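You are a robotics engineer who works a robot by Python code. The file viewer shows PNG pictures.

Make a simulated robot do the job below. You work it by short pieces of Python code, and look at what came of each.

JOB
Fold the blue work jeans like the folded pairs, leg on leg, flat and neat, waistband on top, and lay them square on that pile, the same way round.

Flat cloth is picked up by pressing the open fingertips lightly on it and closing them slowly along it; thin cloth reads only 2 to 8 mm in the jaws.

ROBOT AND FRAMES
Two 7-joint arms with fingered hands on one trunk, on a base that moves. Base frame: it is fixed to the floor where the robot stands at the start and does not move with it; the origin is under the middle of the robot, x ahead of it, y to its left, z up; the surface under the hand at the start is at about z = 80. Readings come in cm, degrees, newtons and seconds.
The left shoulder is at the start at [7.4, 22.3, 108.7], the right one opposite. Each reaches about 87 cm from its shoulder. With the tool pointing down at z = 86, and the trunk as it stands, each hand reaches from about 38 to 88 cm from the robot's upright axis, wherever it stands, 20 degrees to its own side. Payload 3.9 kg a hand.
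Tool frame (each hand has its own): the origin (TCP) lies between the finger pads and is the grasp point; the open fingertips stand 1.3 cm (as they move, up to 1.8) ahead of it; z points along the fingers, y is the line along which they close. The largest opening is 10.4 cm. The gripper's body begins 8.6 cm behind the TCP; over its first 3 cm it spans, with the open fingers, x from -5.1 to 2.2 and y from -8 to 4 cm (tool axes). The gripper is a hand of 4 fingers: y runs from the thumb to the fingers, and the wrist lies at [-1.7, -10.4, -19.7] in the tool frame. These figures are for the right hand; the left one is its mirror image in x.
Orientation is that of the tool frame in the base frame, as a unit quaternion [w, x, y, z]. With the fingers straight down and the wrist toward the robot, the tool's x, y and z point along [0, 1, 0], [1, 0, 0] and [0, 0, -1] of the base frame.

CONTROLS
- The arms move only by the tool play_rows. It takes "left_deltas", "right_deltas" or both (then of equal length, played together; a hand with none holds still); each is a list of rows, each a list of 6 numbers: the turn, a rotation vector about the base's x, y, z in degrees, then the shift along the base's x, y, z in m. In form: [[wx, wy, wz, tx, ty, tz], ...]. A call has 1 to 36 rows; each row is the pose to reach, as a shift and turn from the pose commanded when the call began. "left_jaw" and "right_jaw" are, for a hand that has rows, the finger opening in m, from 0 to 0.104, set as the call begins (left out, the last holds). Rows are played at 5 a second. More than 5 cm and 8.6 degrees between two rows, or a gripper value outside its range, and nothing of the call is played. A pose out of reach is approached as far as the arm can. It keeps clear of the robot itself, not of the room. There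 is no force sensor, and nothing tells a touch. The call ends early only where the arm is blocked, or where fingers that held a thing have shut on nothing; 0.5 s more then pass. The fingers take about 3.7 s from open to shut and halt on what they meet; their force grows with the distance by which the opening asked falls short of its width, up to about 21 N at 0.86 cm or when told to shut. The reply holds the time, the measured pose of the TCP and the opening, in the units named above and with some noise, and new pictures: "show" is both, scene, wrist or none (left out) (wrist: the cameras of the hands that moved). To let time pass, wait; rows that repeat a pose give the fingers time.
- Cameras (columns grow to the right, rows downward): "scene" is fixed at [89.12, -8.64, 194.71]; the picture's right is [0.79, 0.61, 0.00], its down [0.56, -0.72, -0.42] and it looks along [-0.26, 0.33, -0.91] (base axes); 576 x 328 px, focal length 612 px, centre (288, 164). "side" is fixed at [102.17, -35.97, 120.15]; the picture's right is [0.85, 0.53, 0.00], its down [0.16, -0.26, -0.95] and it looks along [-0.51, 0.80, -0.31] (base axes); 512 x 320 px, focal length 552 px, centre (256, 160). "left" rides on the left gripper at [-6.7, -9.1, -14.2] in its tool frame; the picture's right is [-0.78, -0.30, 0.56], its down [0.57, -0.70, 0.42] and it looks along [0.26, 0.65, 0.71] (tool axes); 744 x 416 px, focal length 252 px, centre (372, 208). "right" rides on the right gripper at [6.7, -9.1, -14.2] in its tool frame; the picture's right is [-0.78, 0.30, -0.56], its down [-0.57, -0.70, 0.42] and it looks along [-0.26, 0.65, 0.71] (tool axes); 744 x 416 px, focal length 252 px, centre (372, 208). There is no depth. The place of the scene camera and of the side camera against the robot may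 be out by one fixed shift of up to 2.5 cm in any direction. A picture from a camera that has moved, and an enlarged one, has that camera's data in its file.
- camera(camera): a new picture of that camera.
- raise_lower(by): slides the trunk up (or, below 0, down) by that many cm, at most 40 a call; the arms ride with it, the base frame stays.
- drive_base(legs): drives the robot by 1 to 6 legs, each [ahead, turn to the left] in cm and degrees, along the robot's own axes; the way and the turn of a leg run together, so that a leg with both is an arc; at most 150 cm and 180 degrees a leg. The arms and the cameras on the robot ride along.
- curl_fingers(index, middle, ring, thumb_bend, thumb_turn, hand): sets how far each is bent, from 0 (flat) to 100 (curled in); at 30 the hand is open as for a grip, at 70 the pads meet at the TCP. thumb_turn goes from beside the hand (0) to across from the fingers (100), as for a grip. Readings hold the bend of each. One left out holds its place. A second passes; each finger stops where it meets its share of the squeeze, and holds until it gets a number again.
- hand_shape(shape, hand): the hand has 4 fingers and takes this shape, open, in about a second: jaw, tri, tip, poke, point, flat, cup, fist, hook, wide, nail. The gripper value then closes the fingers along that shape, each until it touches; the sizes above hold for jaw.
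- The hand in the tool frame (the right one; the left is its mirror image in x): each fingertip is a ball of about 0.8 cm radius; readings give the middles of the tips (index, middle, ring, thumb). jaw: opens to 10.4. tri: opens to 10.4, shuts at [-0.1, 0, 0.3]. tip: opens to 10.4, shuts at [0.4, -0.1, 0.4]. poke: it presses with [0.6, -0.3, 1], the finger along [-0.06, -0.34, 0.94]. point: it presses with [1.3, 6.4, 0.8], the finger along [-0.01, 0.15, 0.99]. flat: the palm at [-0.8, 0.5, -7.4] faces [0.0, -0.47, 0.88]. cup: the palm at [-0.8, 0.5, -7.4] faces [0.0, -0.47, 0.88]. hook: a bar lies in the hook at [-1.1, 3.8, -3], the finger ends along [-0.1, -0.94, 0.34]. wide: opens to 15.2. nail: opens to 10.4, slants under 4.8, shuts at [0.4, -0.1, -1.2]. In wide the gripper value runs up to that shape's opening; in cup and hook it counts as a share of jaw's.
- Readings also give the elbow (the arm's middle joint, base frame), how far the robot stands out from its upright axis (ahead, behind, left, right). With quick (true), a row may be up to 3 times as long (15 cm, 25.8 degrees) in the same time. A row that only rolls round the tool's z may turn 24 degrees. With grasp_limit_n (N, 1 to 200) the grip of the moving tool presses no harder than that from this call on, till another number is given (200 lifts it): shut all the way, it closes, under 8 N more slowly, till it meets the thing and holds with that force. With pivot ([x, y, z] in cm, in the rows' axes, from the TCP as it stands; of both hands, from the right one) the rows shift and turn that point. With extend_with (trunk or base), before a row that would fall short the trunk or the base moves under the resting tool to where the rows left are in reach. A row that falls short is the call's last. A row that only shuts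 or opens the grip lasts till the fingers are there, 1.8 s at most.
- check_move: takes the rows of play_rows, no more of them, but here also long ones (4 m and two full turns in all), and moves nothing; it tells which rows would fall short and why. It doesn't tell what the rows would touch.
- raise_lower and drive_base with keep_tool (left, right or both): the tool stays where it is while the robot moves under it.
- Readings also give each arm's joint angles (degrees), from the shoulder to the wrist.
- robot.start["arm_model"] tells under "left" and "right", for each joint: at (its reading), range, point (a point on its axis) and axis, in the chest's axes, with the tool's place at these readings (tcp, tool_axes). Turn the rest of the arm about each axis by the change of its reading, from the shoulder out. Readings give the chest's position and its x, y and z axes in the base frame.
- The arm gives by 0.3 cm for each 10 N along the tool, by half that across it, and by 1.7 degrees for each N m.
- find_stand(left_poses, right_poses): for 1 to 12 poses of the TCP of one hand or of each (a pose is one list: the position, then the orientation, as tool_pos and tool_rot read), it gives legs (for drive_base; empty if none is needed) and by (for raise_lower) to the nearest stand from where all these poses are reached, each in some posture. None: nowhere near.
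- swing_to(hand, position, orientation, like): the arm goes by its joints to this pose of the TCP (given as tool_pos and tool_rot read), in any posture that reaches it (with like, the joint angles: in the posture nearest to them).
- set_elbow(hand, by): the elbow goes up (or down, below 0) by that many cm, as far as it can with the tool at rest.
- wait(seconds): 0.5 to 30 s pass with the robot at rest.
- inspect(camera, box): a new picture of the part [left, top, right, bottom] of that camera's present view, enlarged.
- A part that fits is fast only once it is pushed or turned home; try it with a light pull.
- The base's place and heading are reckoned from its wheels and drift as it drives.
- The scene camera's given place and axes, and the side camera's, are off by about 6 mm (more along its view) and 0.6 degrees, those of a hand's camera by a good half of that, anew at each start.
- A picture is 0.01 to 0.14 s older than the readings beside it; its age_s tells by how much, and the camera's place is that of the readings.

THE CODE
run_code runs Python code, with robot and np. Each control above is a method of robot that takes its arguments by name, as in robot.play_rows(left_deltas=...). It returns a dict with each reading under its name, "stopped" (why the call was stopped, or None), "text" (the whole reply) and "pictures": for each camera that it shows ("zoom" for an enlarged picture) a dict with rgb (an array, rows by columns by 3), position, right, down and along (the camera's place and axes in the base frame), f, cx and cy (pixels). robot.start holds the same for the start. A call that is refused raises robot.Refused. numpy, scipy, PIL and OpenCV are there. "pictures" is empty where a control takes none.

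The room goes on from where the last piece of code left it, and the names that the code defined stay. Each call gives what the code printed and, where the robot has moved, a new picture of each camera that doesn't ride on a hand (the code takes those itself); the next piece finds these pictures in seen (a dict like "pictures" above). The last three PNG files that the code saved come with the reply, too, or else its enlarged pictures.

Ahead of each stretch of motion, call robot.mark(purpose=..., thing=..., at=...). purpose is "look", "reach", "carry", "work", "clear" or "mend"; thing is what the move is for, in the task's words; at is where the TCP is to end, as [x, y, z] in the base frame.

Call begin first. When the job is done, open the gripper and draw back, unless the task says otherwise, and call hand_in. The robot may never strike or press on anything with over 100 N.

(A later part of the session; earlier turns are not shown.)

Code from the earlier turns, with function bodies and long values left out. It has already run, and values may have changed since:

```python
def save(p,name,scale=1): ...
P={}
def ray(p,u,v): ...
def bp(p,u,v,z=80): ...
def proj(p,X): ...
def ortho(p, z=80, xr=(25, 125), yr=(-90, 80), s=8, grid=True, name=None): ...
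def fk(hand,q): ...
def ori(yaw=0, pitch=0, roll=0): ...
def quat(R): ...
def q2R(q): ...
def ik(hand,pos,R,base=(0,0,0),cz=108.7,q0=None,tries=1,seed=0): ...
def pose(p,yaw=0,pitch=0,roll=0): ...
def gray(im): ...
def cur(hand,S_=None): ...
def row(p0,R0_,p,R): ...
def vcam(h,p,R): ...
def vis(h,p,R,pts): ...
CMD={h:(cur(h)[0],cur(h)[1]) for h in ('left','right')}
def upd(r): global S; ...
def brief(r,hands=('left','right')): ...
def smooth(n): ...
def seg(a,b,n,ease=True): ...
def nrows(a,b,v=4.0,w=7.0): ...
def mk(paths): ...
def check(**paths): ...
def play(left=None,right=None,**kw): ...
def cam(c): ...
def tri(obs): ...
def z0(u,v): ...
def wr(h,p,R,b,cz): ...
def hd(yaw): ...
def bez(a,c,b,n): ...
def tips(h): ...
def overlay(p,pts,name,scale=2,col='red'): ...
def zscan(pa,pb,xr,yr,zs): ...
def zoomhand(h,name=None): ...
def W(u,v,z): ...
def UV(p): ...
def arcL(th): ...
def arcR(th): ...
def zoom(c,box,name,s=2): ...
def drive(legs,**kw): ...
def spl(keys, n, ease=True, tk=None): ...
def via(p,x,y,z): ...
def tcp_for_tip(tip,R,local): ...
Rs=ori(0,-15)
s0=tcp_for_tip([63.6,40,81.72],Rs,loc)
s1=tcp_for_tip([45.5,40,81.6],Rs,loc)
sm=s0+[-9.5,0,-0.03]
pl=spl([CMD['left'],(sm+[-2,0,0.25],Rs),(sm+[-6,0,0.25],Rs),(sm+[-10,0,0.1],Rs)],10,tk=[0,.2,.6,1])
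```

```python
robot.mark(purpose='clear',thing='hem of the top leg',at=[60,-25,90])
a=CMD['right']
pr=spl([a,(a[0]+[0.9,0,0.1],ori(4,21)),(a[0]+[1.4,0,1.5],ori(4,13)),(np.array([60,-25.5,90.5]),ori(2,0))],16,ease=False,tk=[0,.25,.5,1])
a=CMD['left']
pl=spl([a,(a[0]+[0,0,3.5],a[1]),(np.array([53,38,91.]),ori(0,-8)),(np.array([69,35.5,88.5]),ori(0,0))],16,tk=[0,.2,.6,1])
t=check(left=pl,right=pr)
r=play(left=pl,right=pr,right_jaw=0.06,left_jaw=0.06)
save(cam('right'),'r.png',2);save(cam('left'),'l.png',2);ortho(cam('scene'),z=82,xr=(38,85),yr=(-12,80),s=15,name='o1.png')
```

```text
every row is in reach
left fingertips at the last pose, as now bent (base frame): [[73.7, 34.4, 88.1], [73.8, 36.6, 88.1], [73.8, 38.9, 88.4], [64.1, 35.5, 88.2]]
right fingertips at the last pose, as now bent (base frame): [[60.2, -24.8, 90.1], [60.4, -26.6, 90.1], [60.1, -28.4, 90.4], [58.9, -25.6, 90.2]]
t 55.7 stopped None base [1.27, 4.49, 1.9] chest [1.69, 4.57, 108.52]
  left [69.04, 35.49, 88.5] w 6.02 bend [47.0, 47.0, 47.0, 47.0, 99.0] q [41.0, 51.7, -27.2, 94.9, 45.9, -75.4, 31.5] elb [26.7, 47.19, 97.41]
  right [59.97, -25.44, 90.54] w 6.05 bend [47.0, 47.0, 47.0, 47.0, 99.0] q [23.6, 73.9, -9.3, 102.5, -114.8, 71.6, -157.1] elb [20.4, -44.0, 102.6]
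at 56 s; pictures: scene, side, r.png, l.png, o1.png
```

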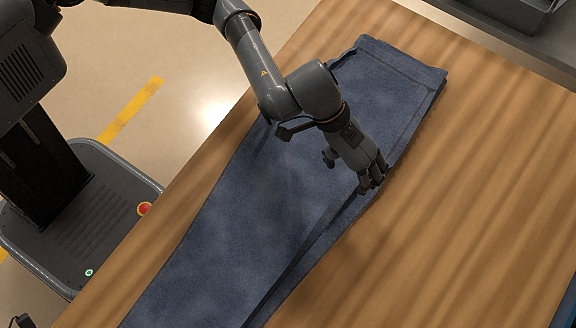

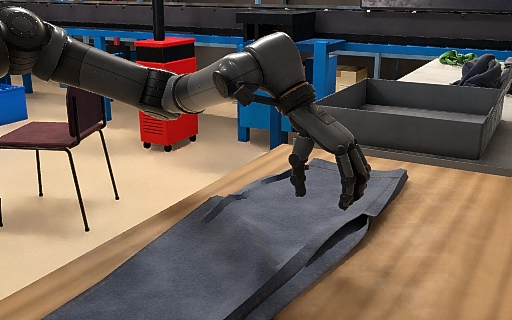

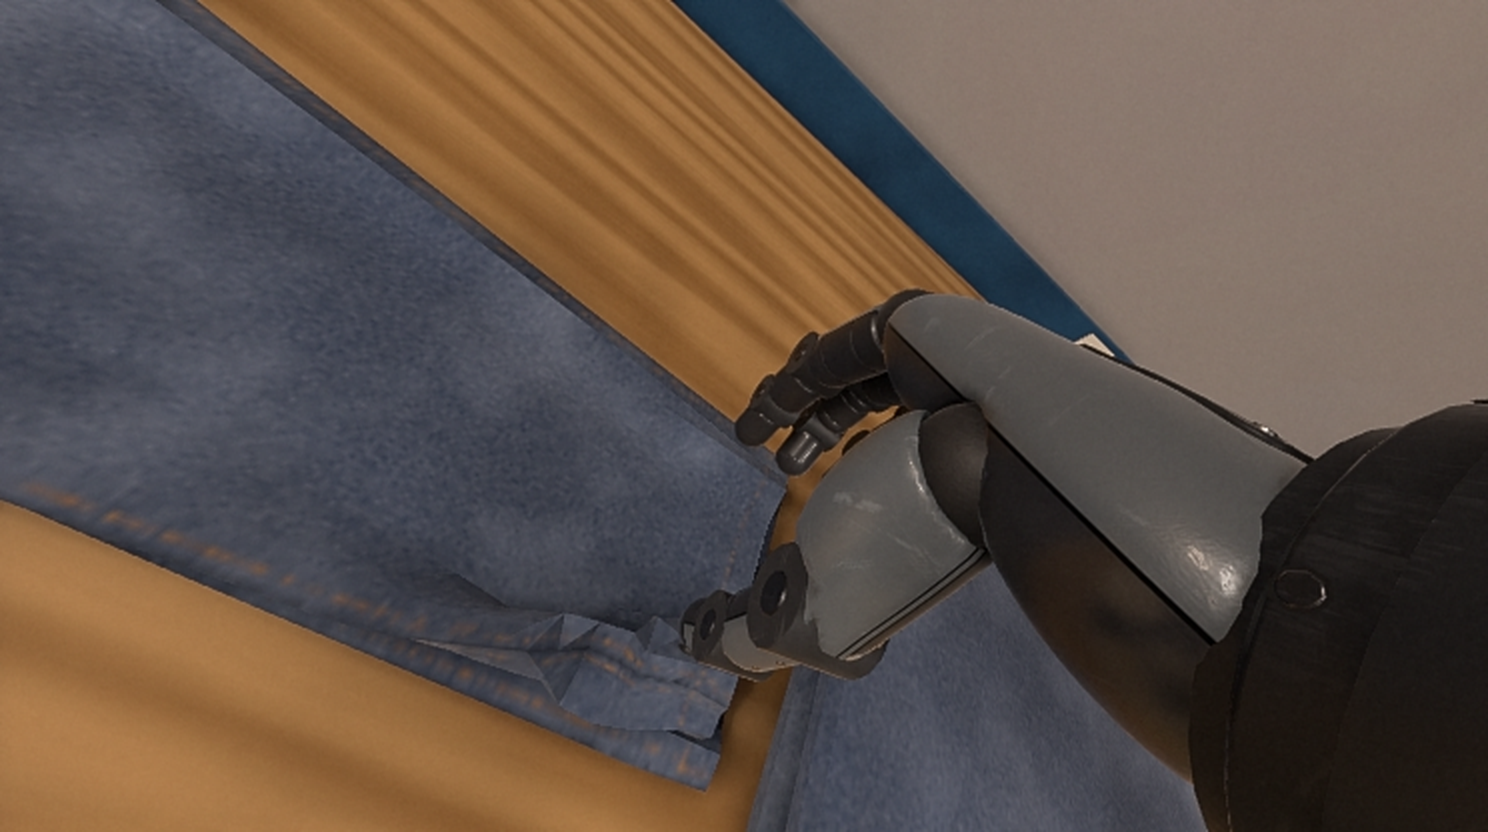

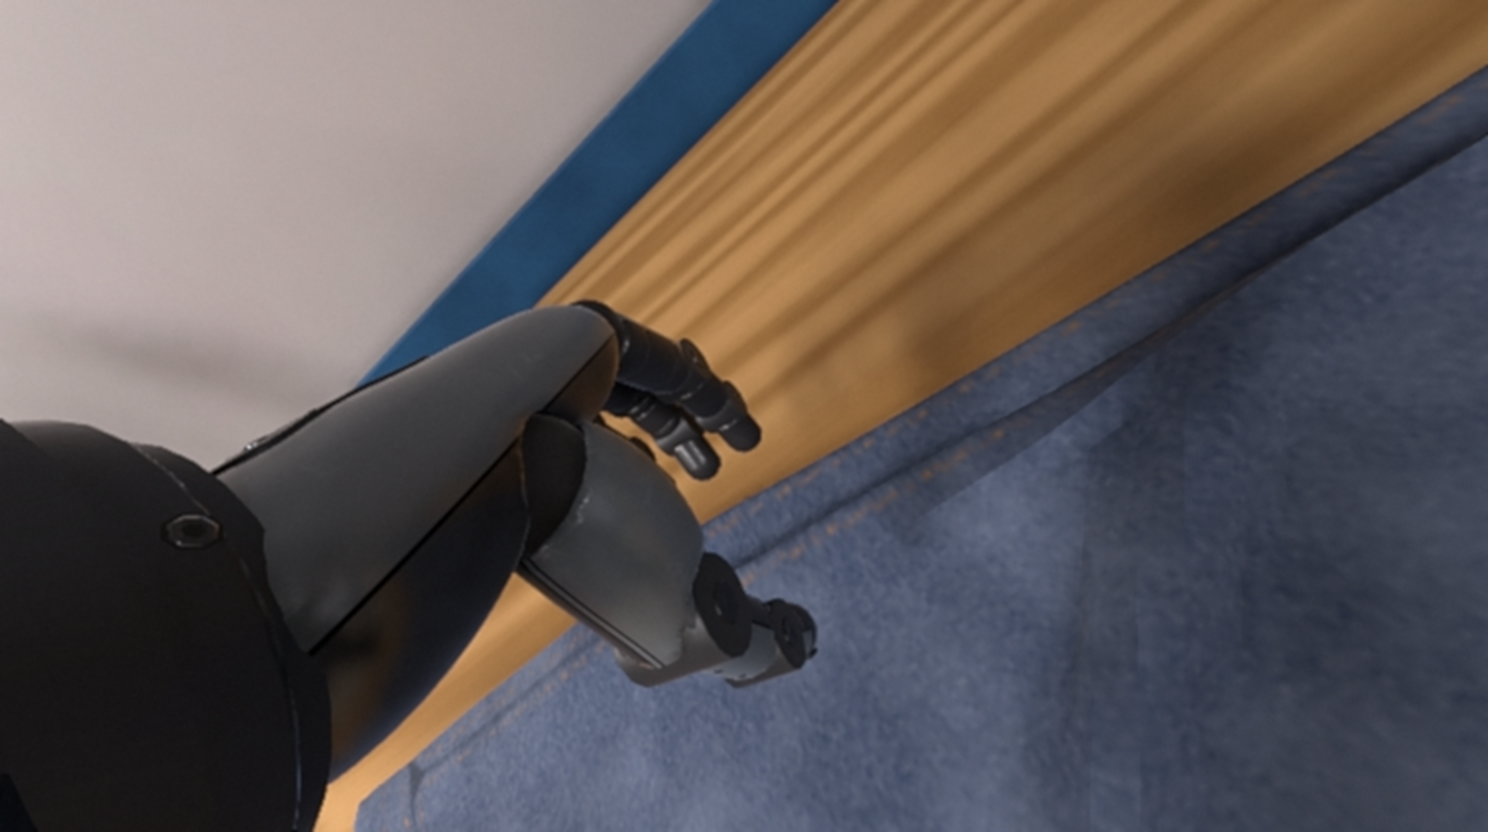

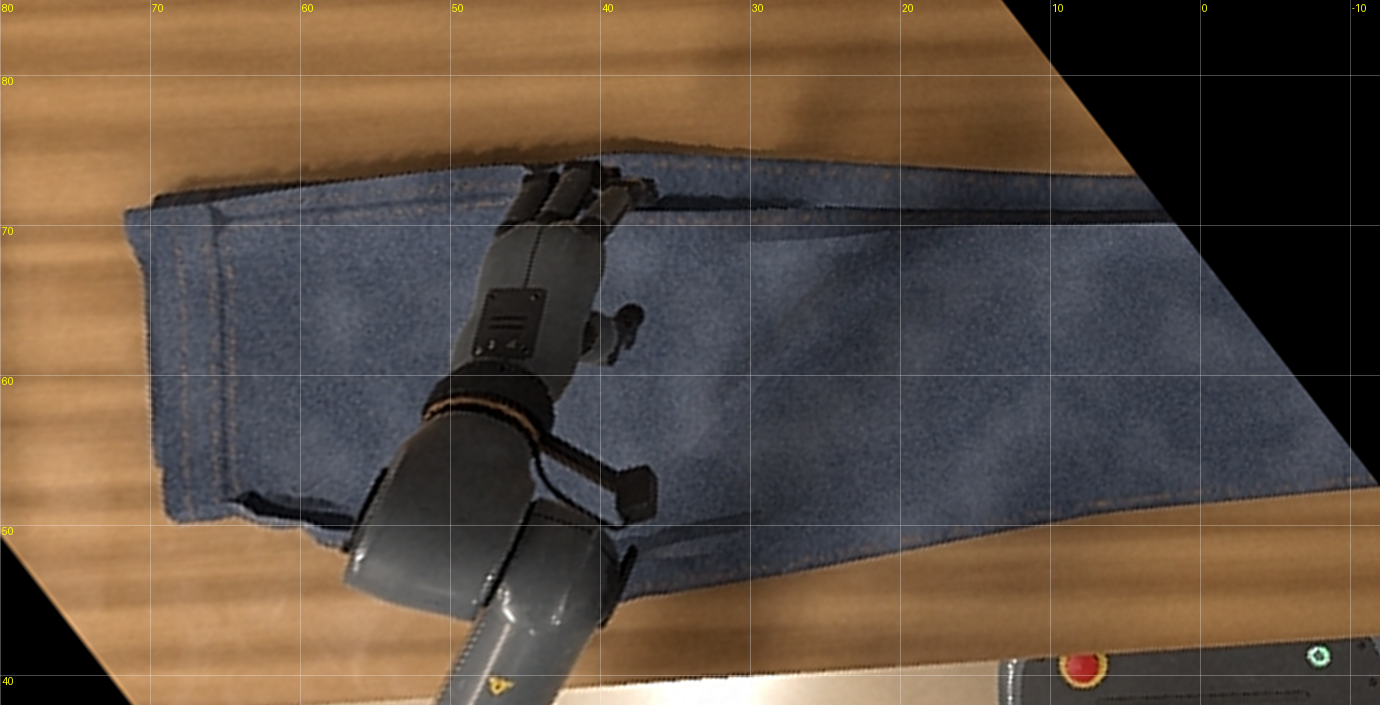

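```python
ortho(P['right'],z=81,xr=(45,80),yr=(-45,5),s=24,name='o1.png')
ortho(P['left'],z=81,xr=(55,82),yr=(10,75),s=20,name='o2.png')
zoom('right',[190,230,420,410],'z1.png',2)
```

```text
at 56 s; pictures: o1.png, o2.png, z1.png
```

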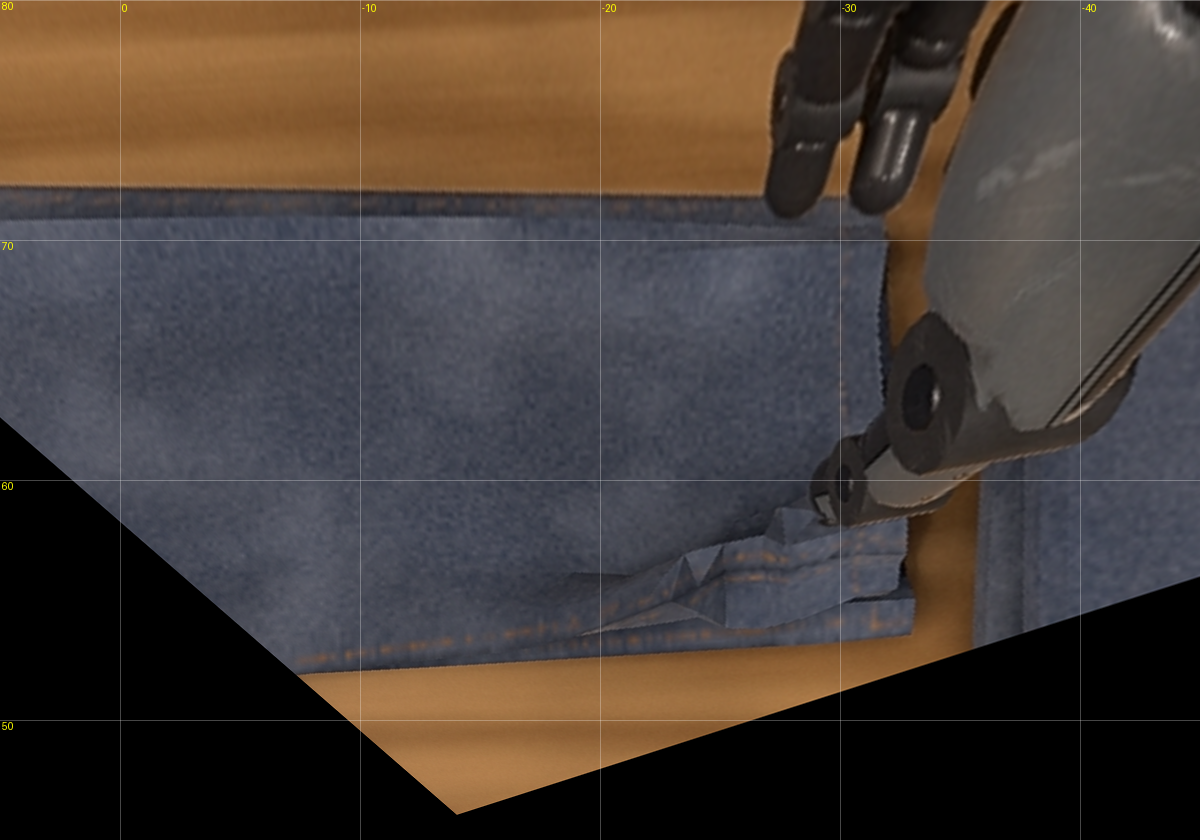

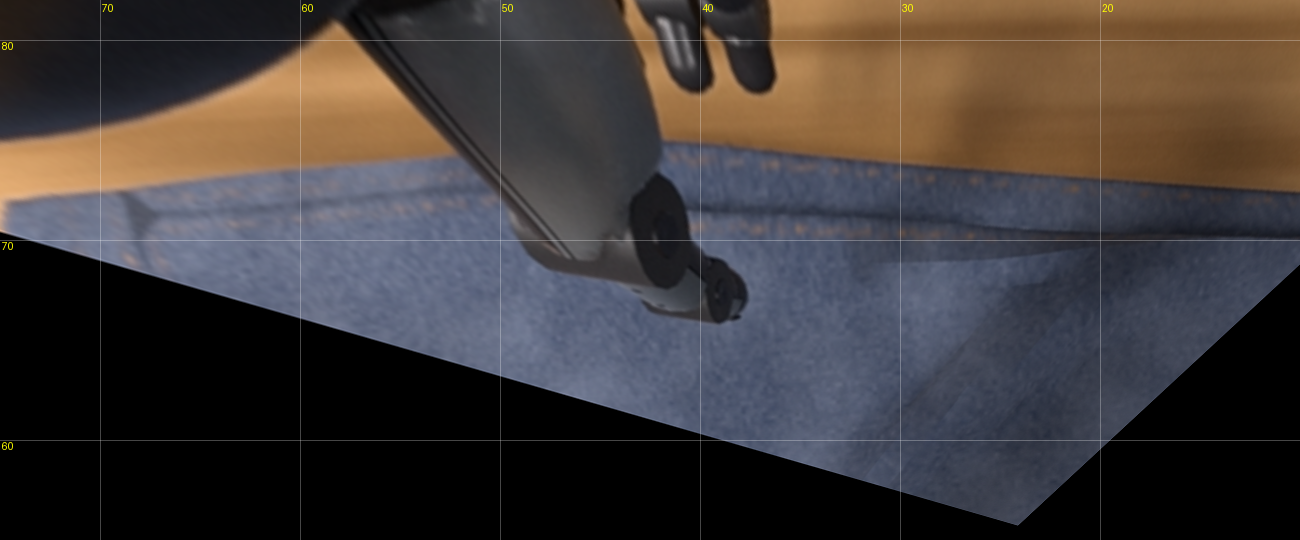

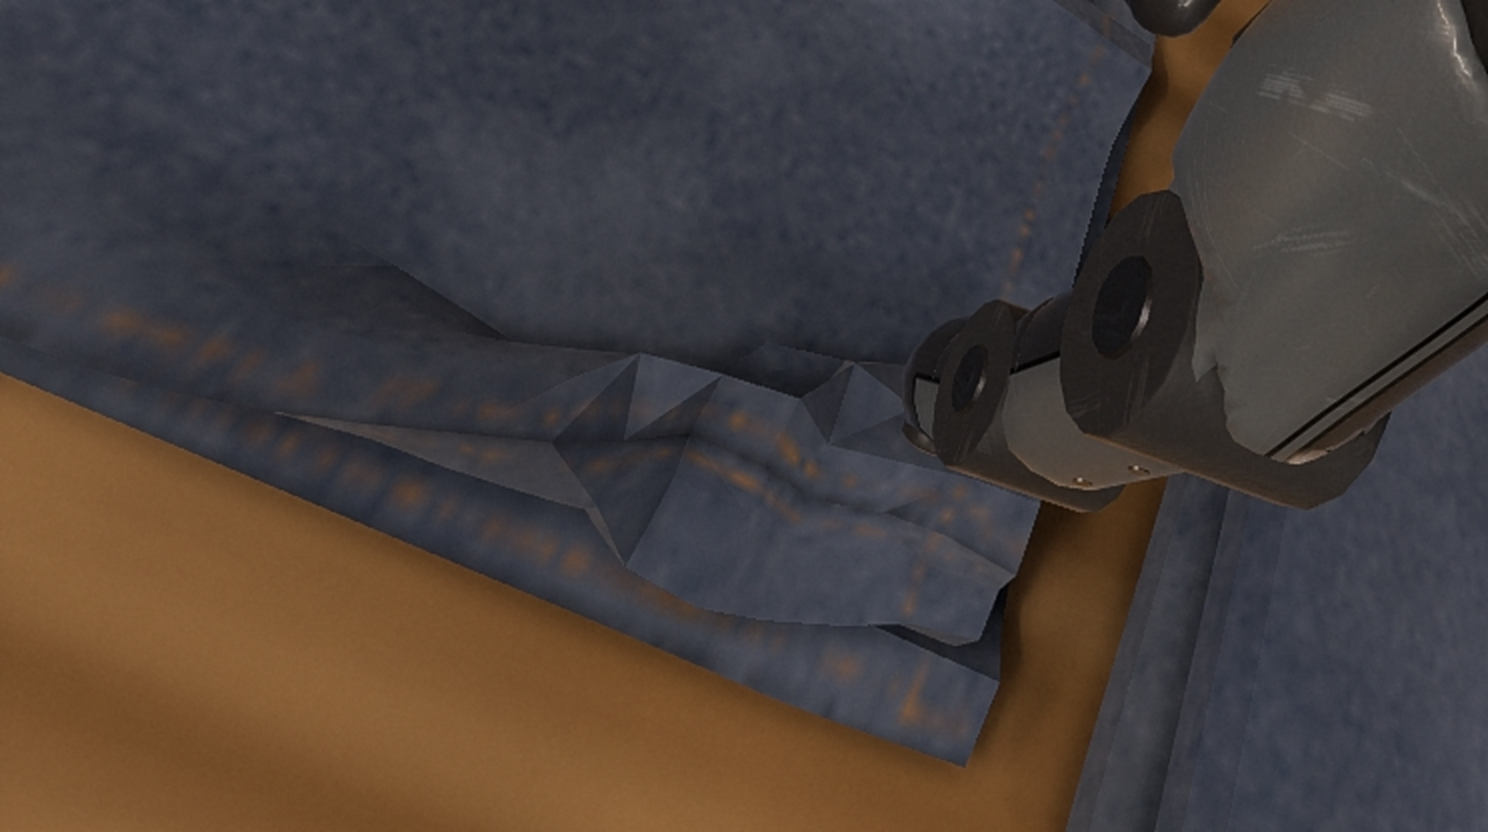

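```python
zs=robot.inspect(camera='side',box=[100,140,440,320])['pictures']['zoom']
sc=P['scene']
def on_line(p,u,v,xz):  # intersect the side ray with the sheet of scene rays through x=xz at z=82
    d=ray(p,u,v); c=sc['position']; n=np.cross(np.array([xz,0,82.])-c,[0,1,0]); t=((c-p['position'])@n)/(d@n); return np.round(p['position']+t*d,1)
for uv in [(985,401),(940,424),(900,455),(850,508),(790,578)]: print(on_line(zs,uv[0]/2.5,uv[1]/2.5,71.0))
print('lower seam',[on_line(zs,u/2.5,v/2.5,x) for u,v,x in [(985,495,74.8),(900,577,74.6),(800,668,74.2)]])
zoom('side',[270,190,400,290],'z1.png',2.5)
```

```text
[71.1 46.9 82.4]
[71.2 41.3 83.5]
[71.3 37.  83.7]
[71.2 32.5 83.2]
[71.  27.6 82.3]
lower seam [array([74.9, 37.4, 82.7]), array([74.7, 29.6, 82.4]), array([74.2, 22.2, 82.1])]
at 56 s; pictures: z1.png
```

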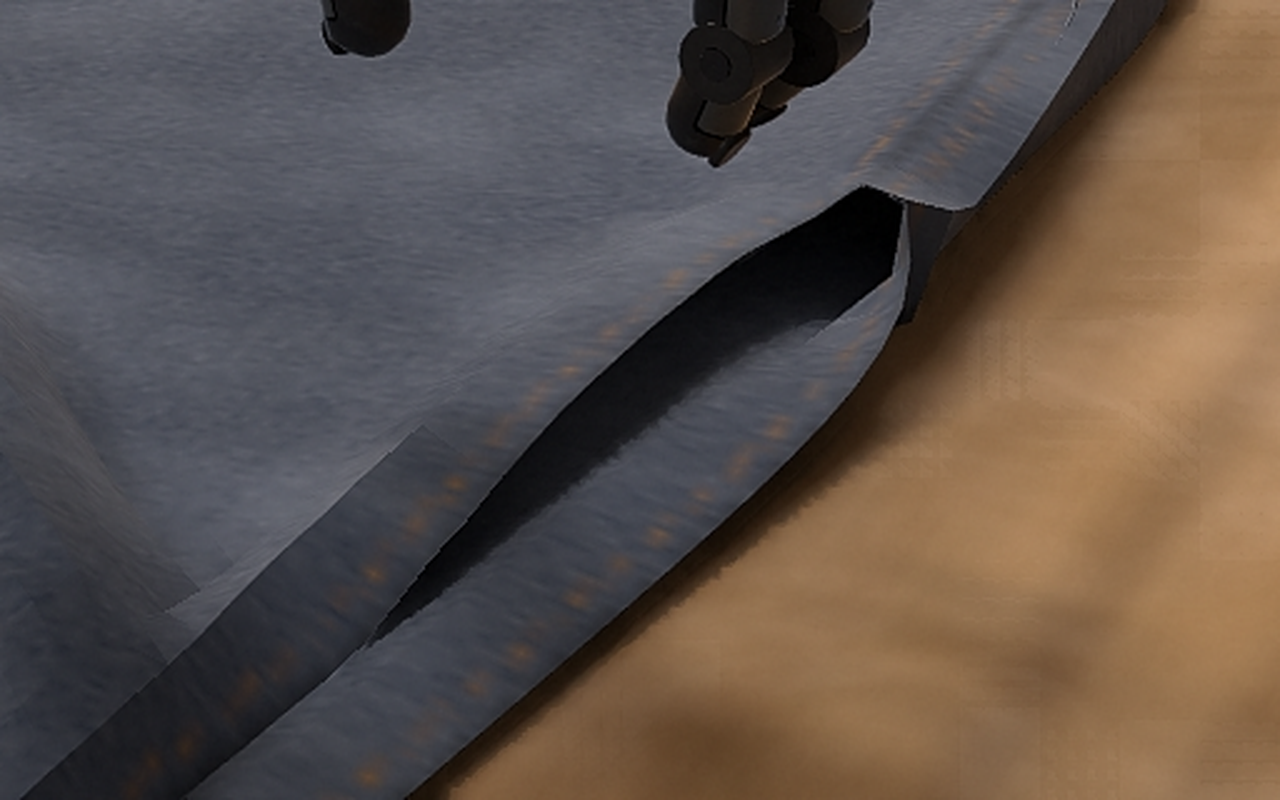

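```python
robot.mark(purpose='mend',thing='inner seam of the top leg, to even it with the lower leg',at=[68.7,36.5,82.7])
Rp=ori(0,-20)
g0=tcp_for_tip([72.3,36.5,82.1],Rp,[0,2.8,0.42]); g1=tcp_for_tip([69.3,36.5,82.1],Rp,[0,0.5,0.42]); print(g0,g1)
pl=spl([CMD['left'],(g0+[0.2,0,2],ori(0,-16)),(g0,Rp)],8,tk=[0,.6,1])
r=play(left=pl,left_jaw=0.04); print(np.round(tips('left'),2))
zoom('side',[270,170,400,270],'z0.png',2)
n=9
pl=[(g0+(g1-g0)*min(1,(k+1)/7),Rp) for k in range(n)]
r=play(left=pl,left_jaw=0); print(np.round(tips('left'),2),r['left_fingertips'])
zoomhand('left');zoom('side',[270,170,400,270],'z1.png',2)
```

```text
[69.81250912 36.5        83.4523273 ] [68.97380215 36.5        82.66568097]
t 57.8 stopped None base [1.27, 4.49, 1.9] chest [1.73, 4.57, 108.52]
  left [69.81, 36.49, 83.46] w 3.95 bend [55.0, 55.0, 55.0, 55.0, 100.0] q [54.4, 43.2, -34.5, 68.8, 55.1, -85.2, 21.1] elb [32.19, 42.41, 99.69]
[[72.22 35.59 82.13]
 [72.31 37.58 82.13]
 [72.37 39.71 82.44]
 [66.93 36.49 84.21]]
t 60.1 stopped None base [1.27, 4.49, 1.9] chest [1.72, 4.56, 108.52]
  left [69.05, 36.5, 82.72] w 0.0 bend [70.0, 71.0, 72.0, 70.0, 100.0] q [52.2, 44.0, -34.0, 71.5, 54.7, -85.1, 22.0] elb [31.5, 42.91, 99.01]
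[[69.21 35.85 82.29]
 [69.02 37.58 82.34]
 [69.08 39.49 82.66]
 [68.62 36.62 82.57]] [[-0.65, 0.3, 0.35], [1.08, 0.1, 0.37], [2.99, 0.05, 0.05], [0.12, -0.35, 0.29]]
at 60 s; pictures: scene, side, z0.png, l.png, z1.png
```

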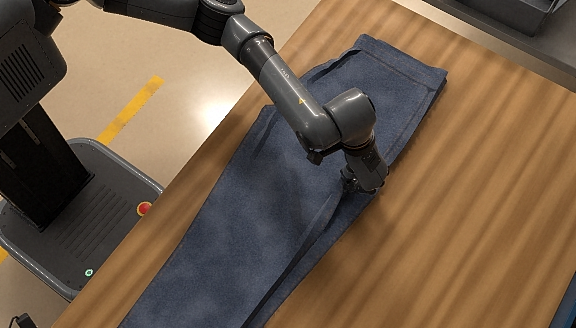

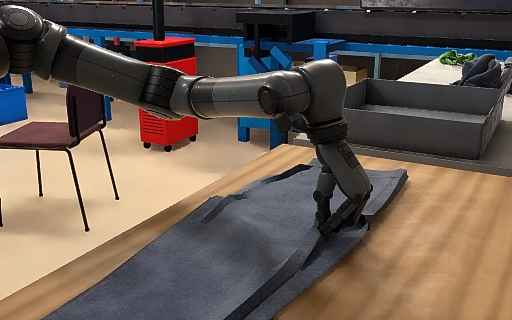

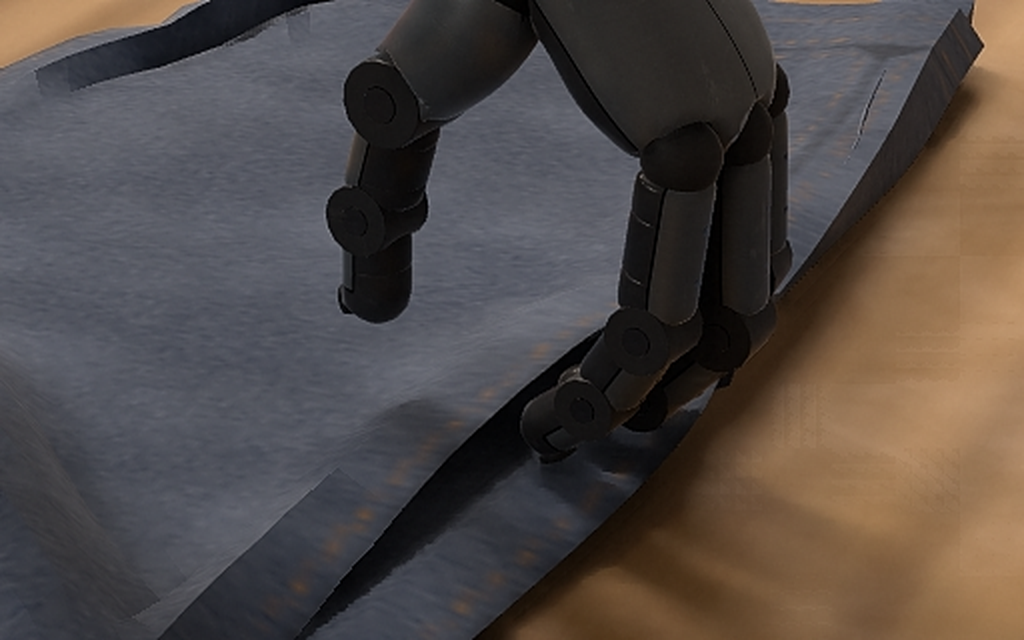

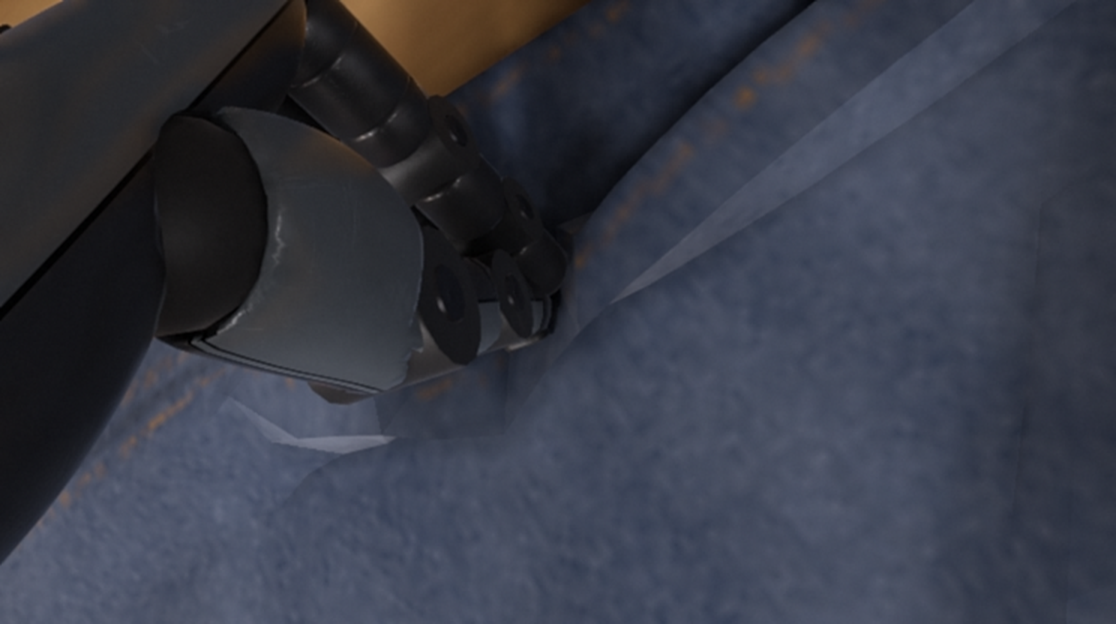

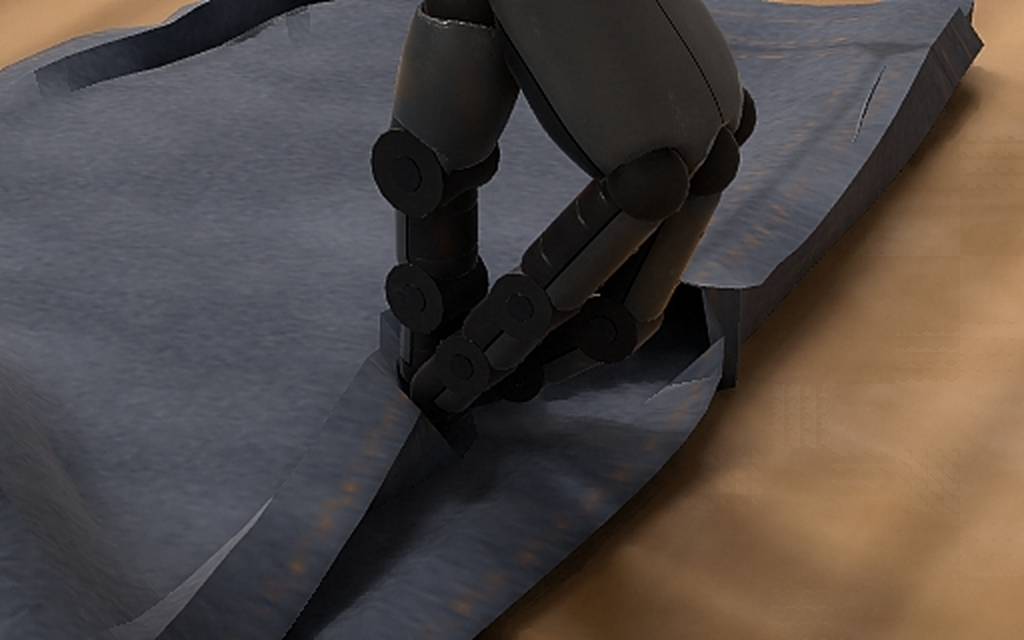

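```python
robot.mark(purpose='mend',thing='slide the top leg even with the lower leg',at=[74.5,36.5,82.5])
Rq=ori(0,12); th=[0.1,-2.3,0.33]
h0=tcp_for_tip([67.6,36.6,81.7],Rq,th); print(h0)
a=CMD['left']
pl=spl([a,((a[0]+h0)/2+[0,0,0.7],ori(0,-4)),(h0,Rq)],8)
r=play(left=pl,left_jaw=0.03); print(np.round(tips('left'),2))
zoom('side',[270,170,400,270],'z0.png',2)
r=play(left=seg(CMD['left'],(h0+[4.8,0.3,0],Rq),8)); print(np.round(tips('left'),2))
zoom('side',[230,150,430,290],'z1.png',2.5);ortho(cam('scene'),z=82,xr=(38,85),yr=(-12,80),s=15,name='o1.png')
```

```text
[69.78112862 36.5        82.5009856 ]
t 62.3 stopped None base [1.27, 4.49, 1.9] chest [1.69, 4.56, 108.54]
  left [69.74, 36.47, 82.59] w 2.87 bend [58.0, 58.0, 59.0, 60.0, 100.0] q [28.4, 51.2, -27.7, 97.6, 32.0, -56.0, 36.1] elb [22.32, 47.9, 93.61]
[[72.01 35.56 82.67]
 [72.11 37.53 82.68]
 [71.99 39.55 82.94]
 [67.53 36.44 81.8 ]]
t 64.4 stopped None base [1.27, 4.49, 1.9] chest [1.7, 4.55, 108.53]
  left [74.6, 36.74, 82.57] w 2.9 bend [58.0, 58.0, 59.0, 59.0, 100.0] q [37.3, 46.3, -30.7, 84.4, 33.5, -53.6, 32.0] elb [26.4, 45.41, 94.41]
[[76.87 35.85 82.66]
 [76.96 37.82 82.66]
 [76.82 39.84 82.93]
 [72.39 36.69 81.77]]
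at 64 s; pictures: scene, side, z0.png, z1.png, o1.png
```

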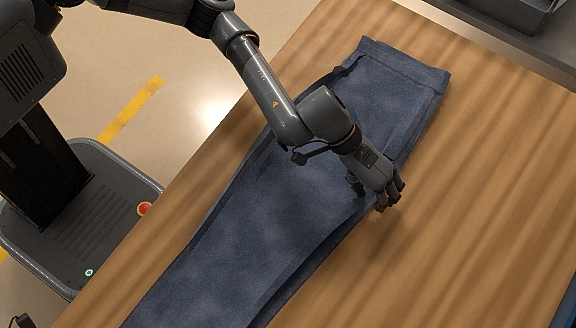

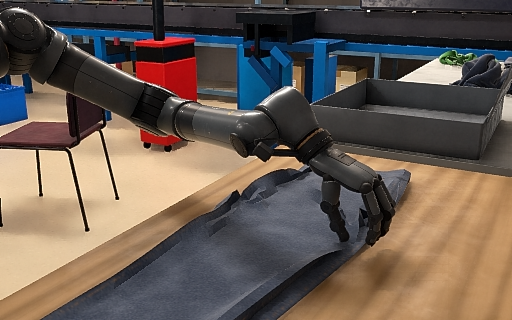

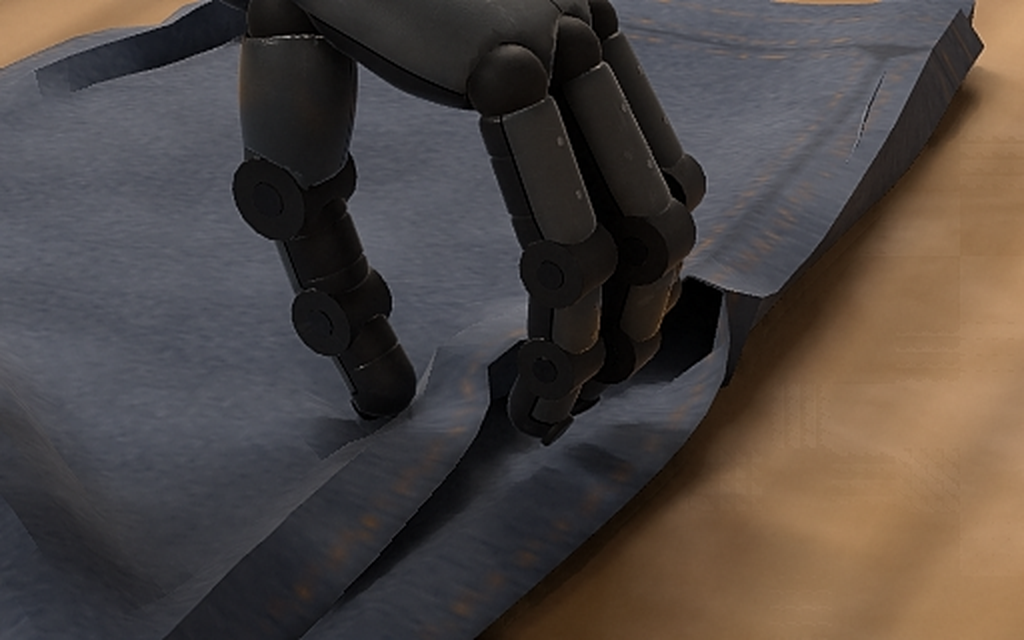

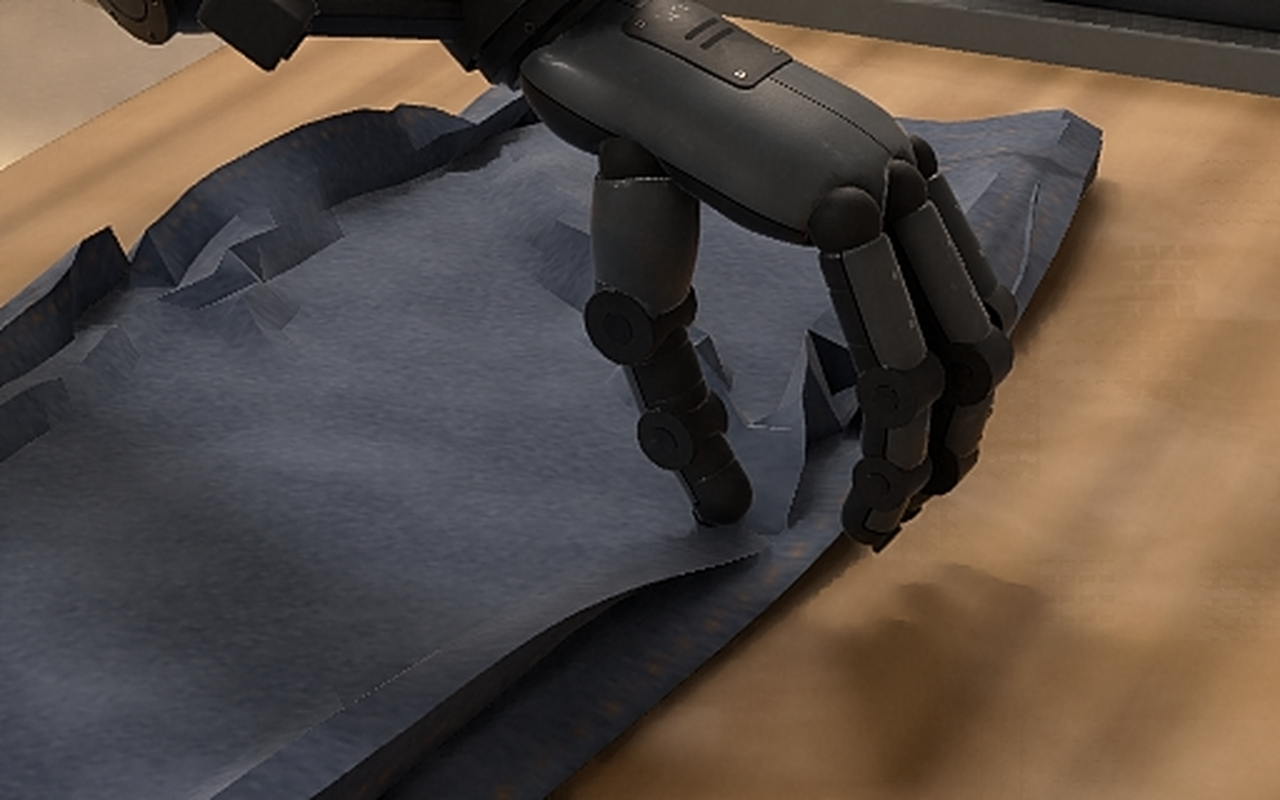

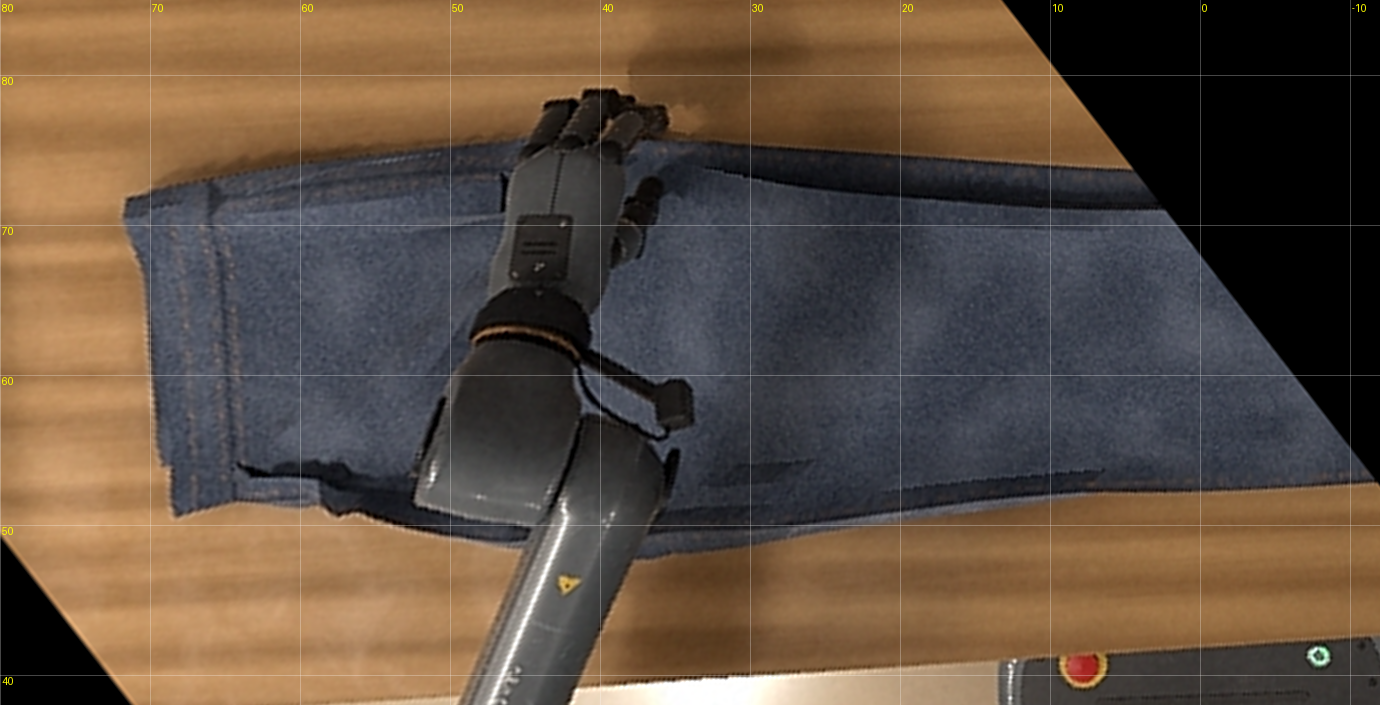

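```python
robot.mark(purpose='clear',thing='top leg of the jeans',at=[70,18,95])
a=CMD['left']
pl=spl([a,(a[0]+[-1.1,0,0.05],a[1]),(a[0]+[-1.5,-0.5,3],ori(-2,10)),(np.array([71.5,29,91.5]),ori(-12,5)),(np.array([69,17,95.]),ori(-30,0))],14,tk=[0,.2,.4,.7,1])
r=play(left=pl,left_jaw=0.07)
zoom('side',[150,140,440,320],'z1.png',2.5);ortho(cam('scene'),z=82,xr=(38,85),yr=(-12,80),s=15,name='o1.png'); save(cam('left'),'l.png',2)
```

```text
t 67.7 stopped None base [1.27, 4.49, 1.9] chest [1.73, 4.58, 108.53]
  left [69.02, 16.98, 95.03] w 7.03 bend [43.0, 43.0, 43.0, 43.0, 99.0] q [58.2, 40.9, -35.3, 93.2, 58.4, -78.8, 16.9] elb [33.61, 40.91, 100.7]
at 68 s; pictures: scene, side, z1.png, o1.png, l.png
```

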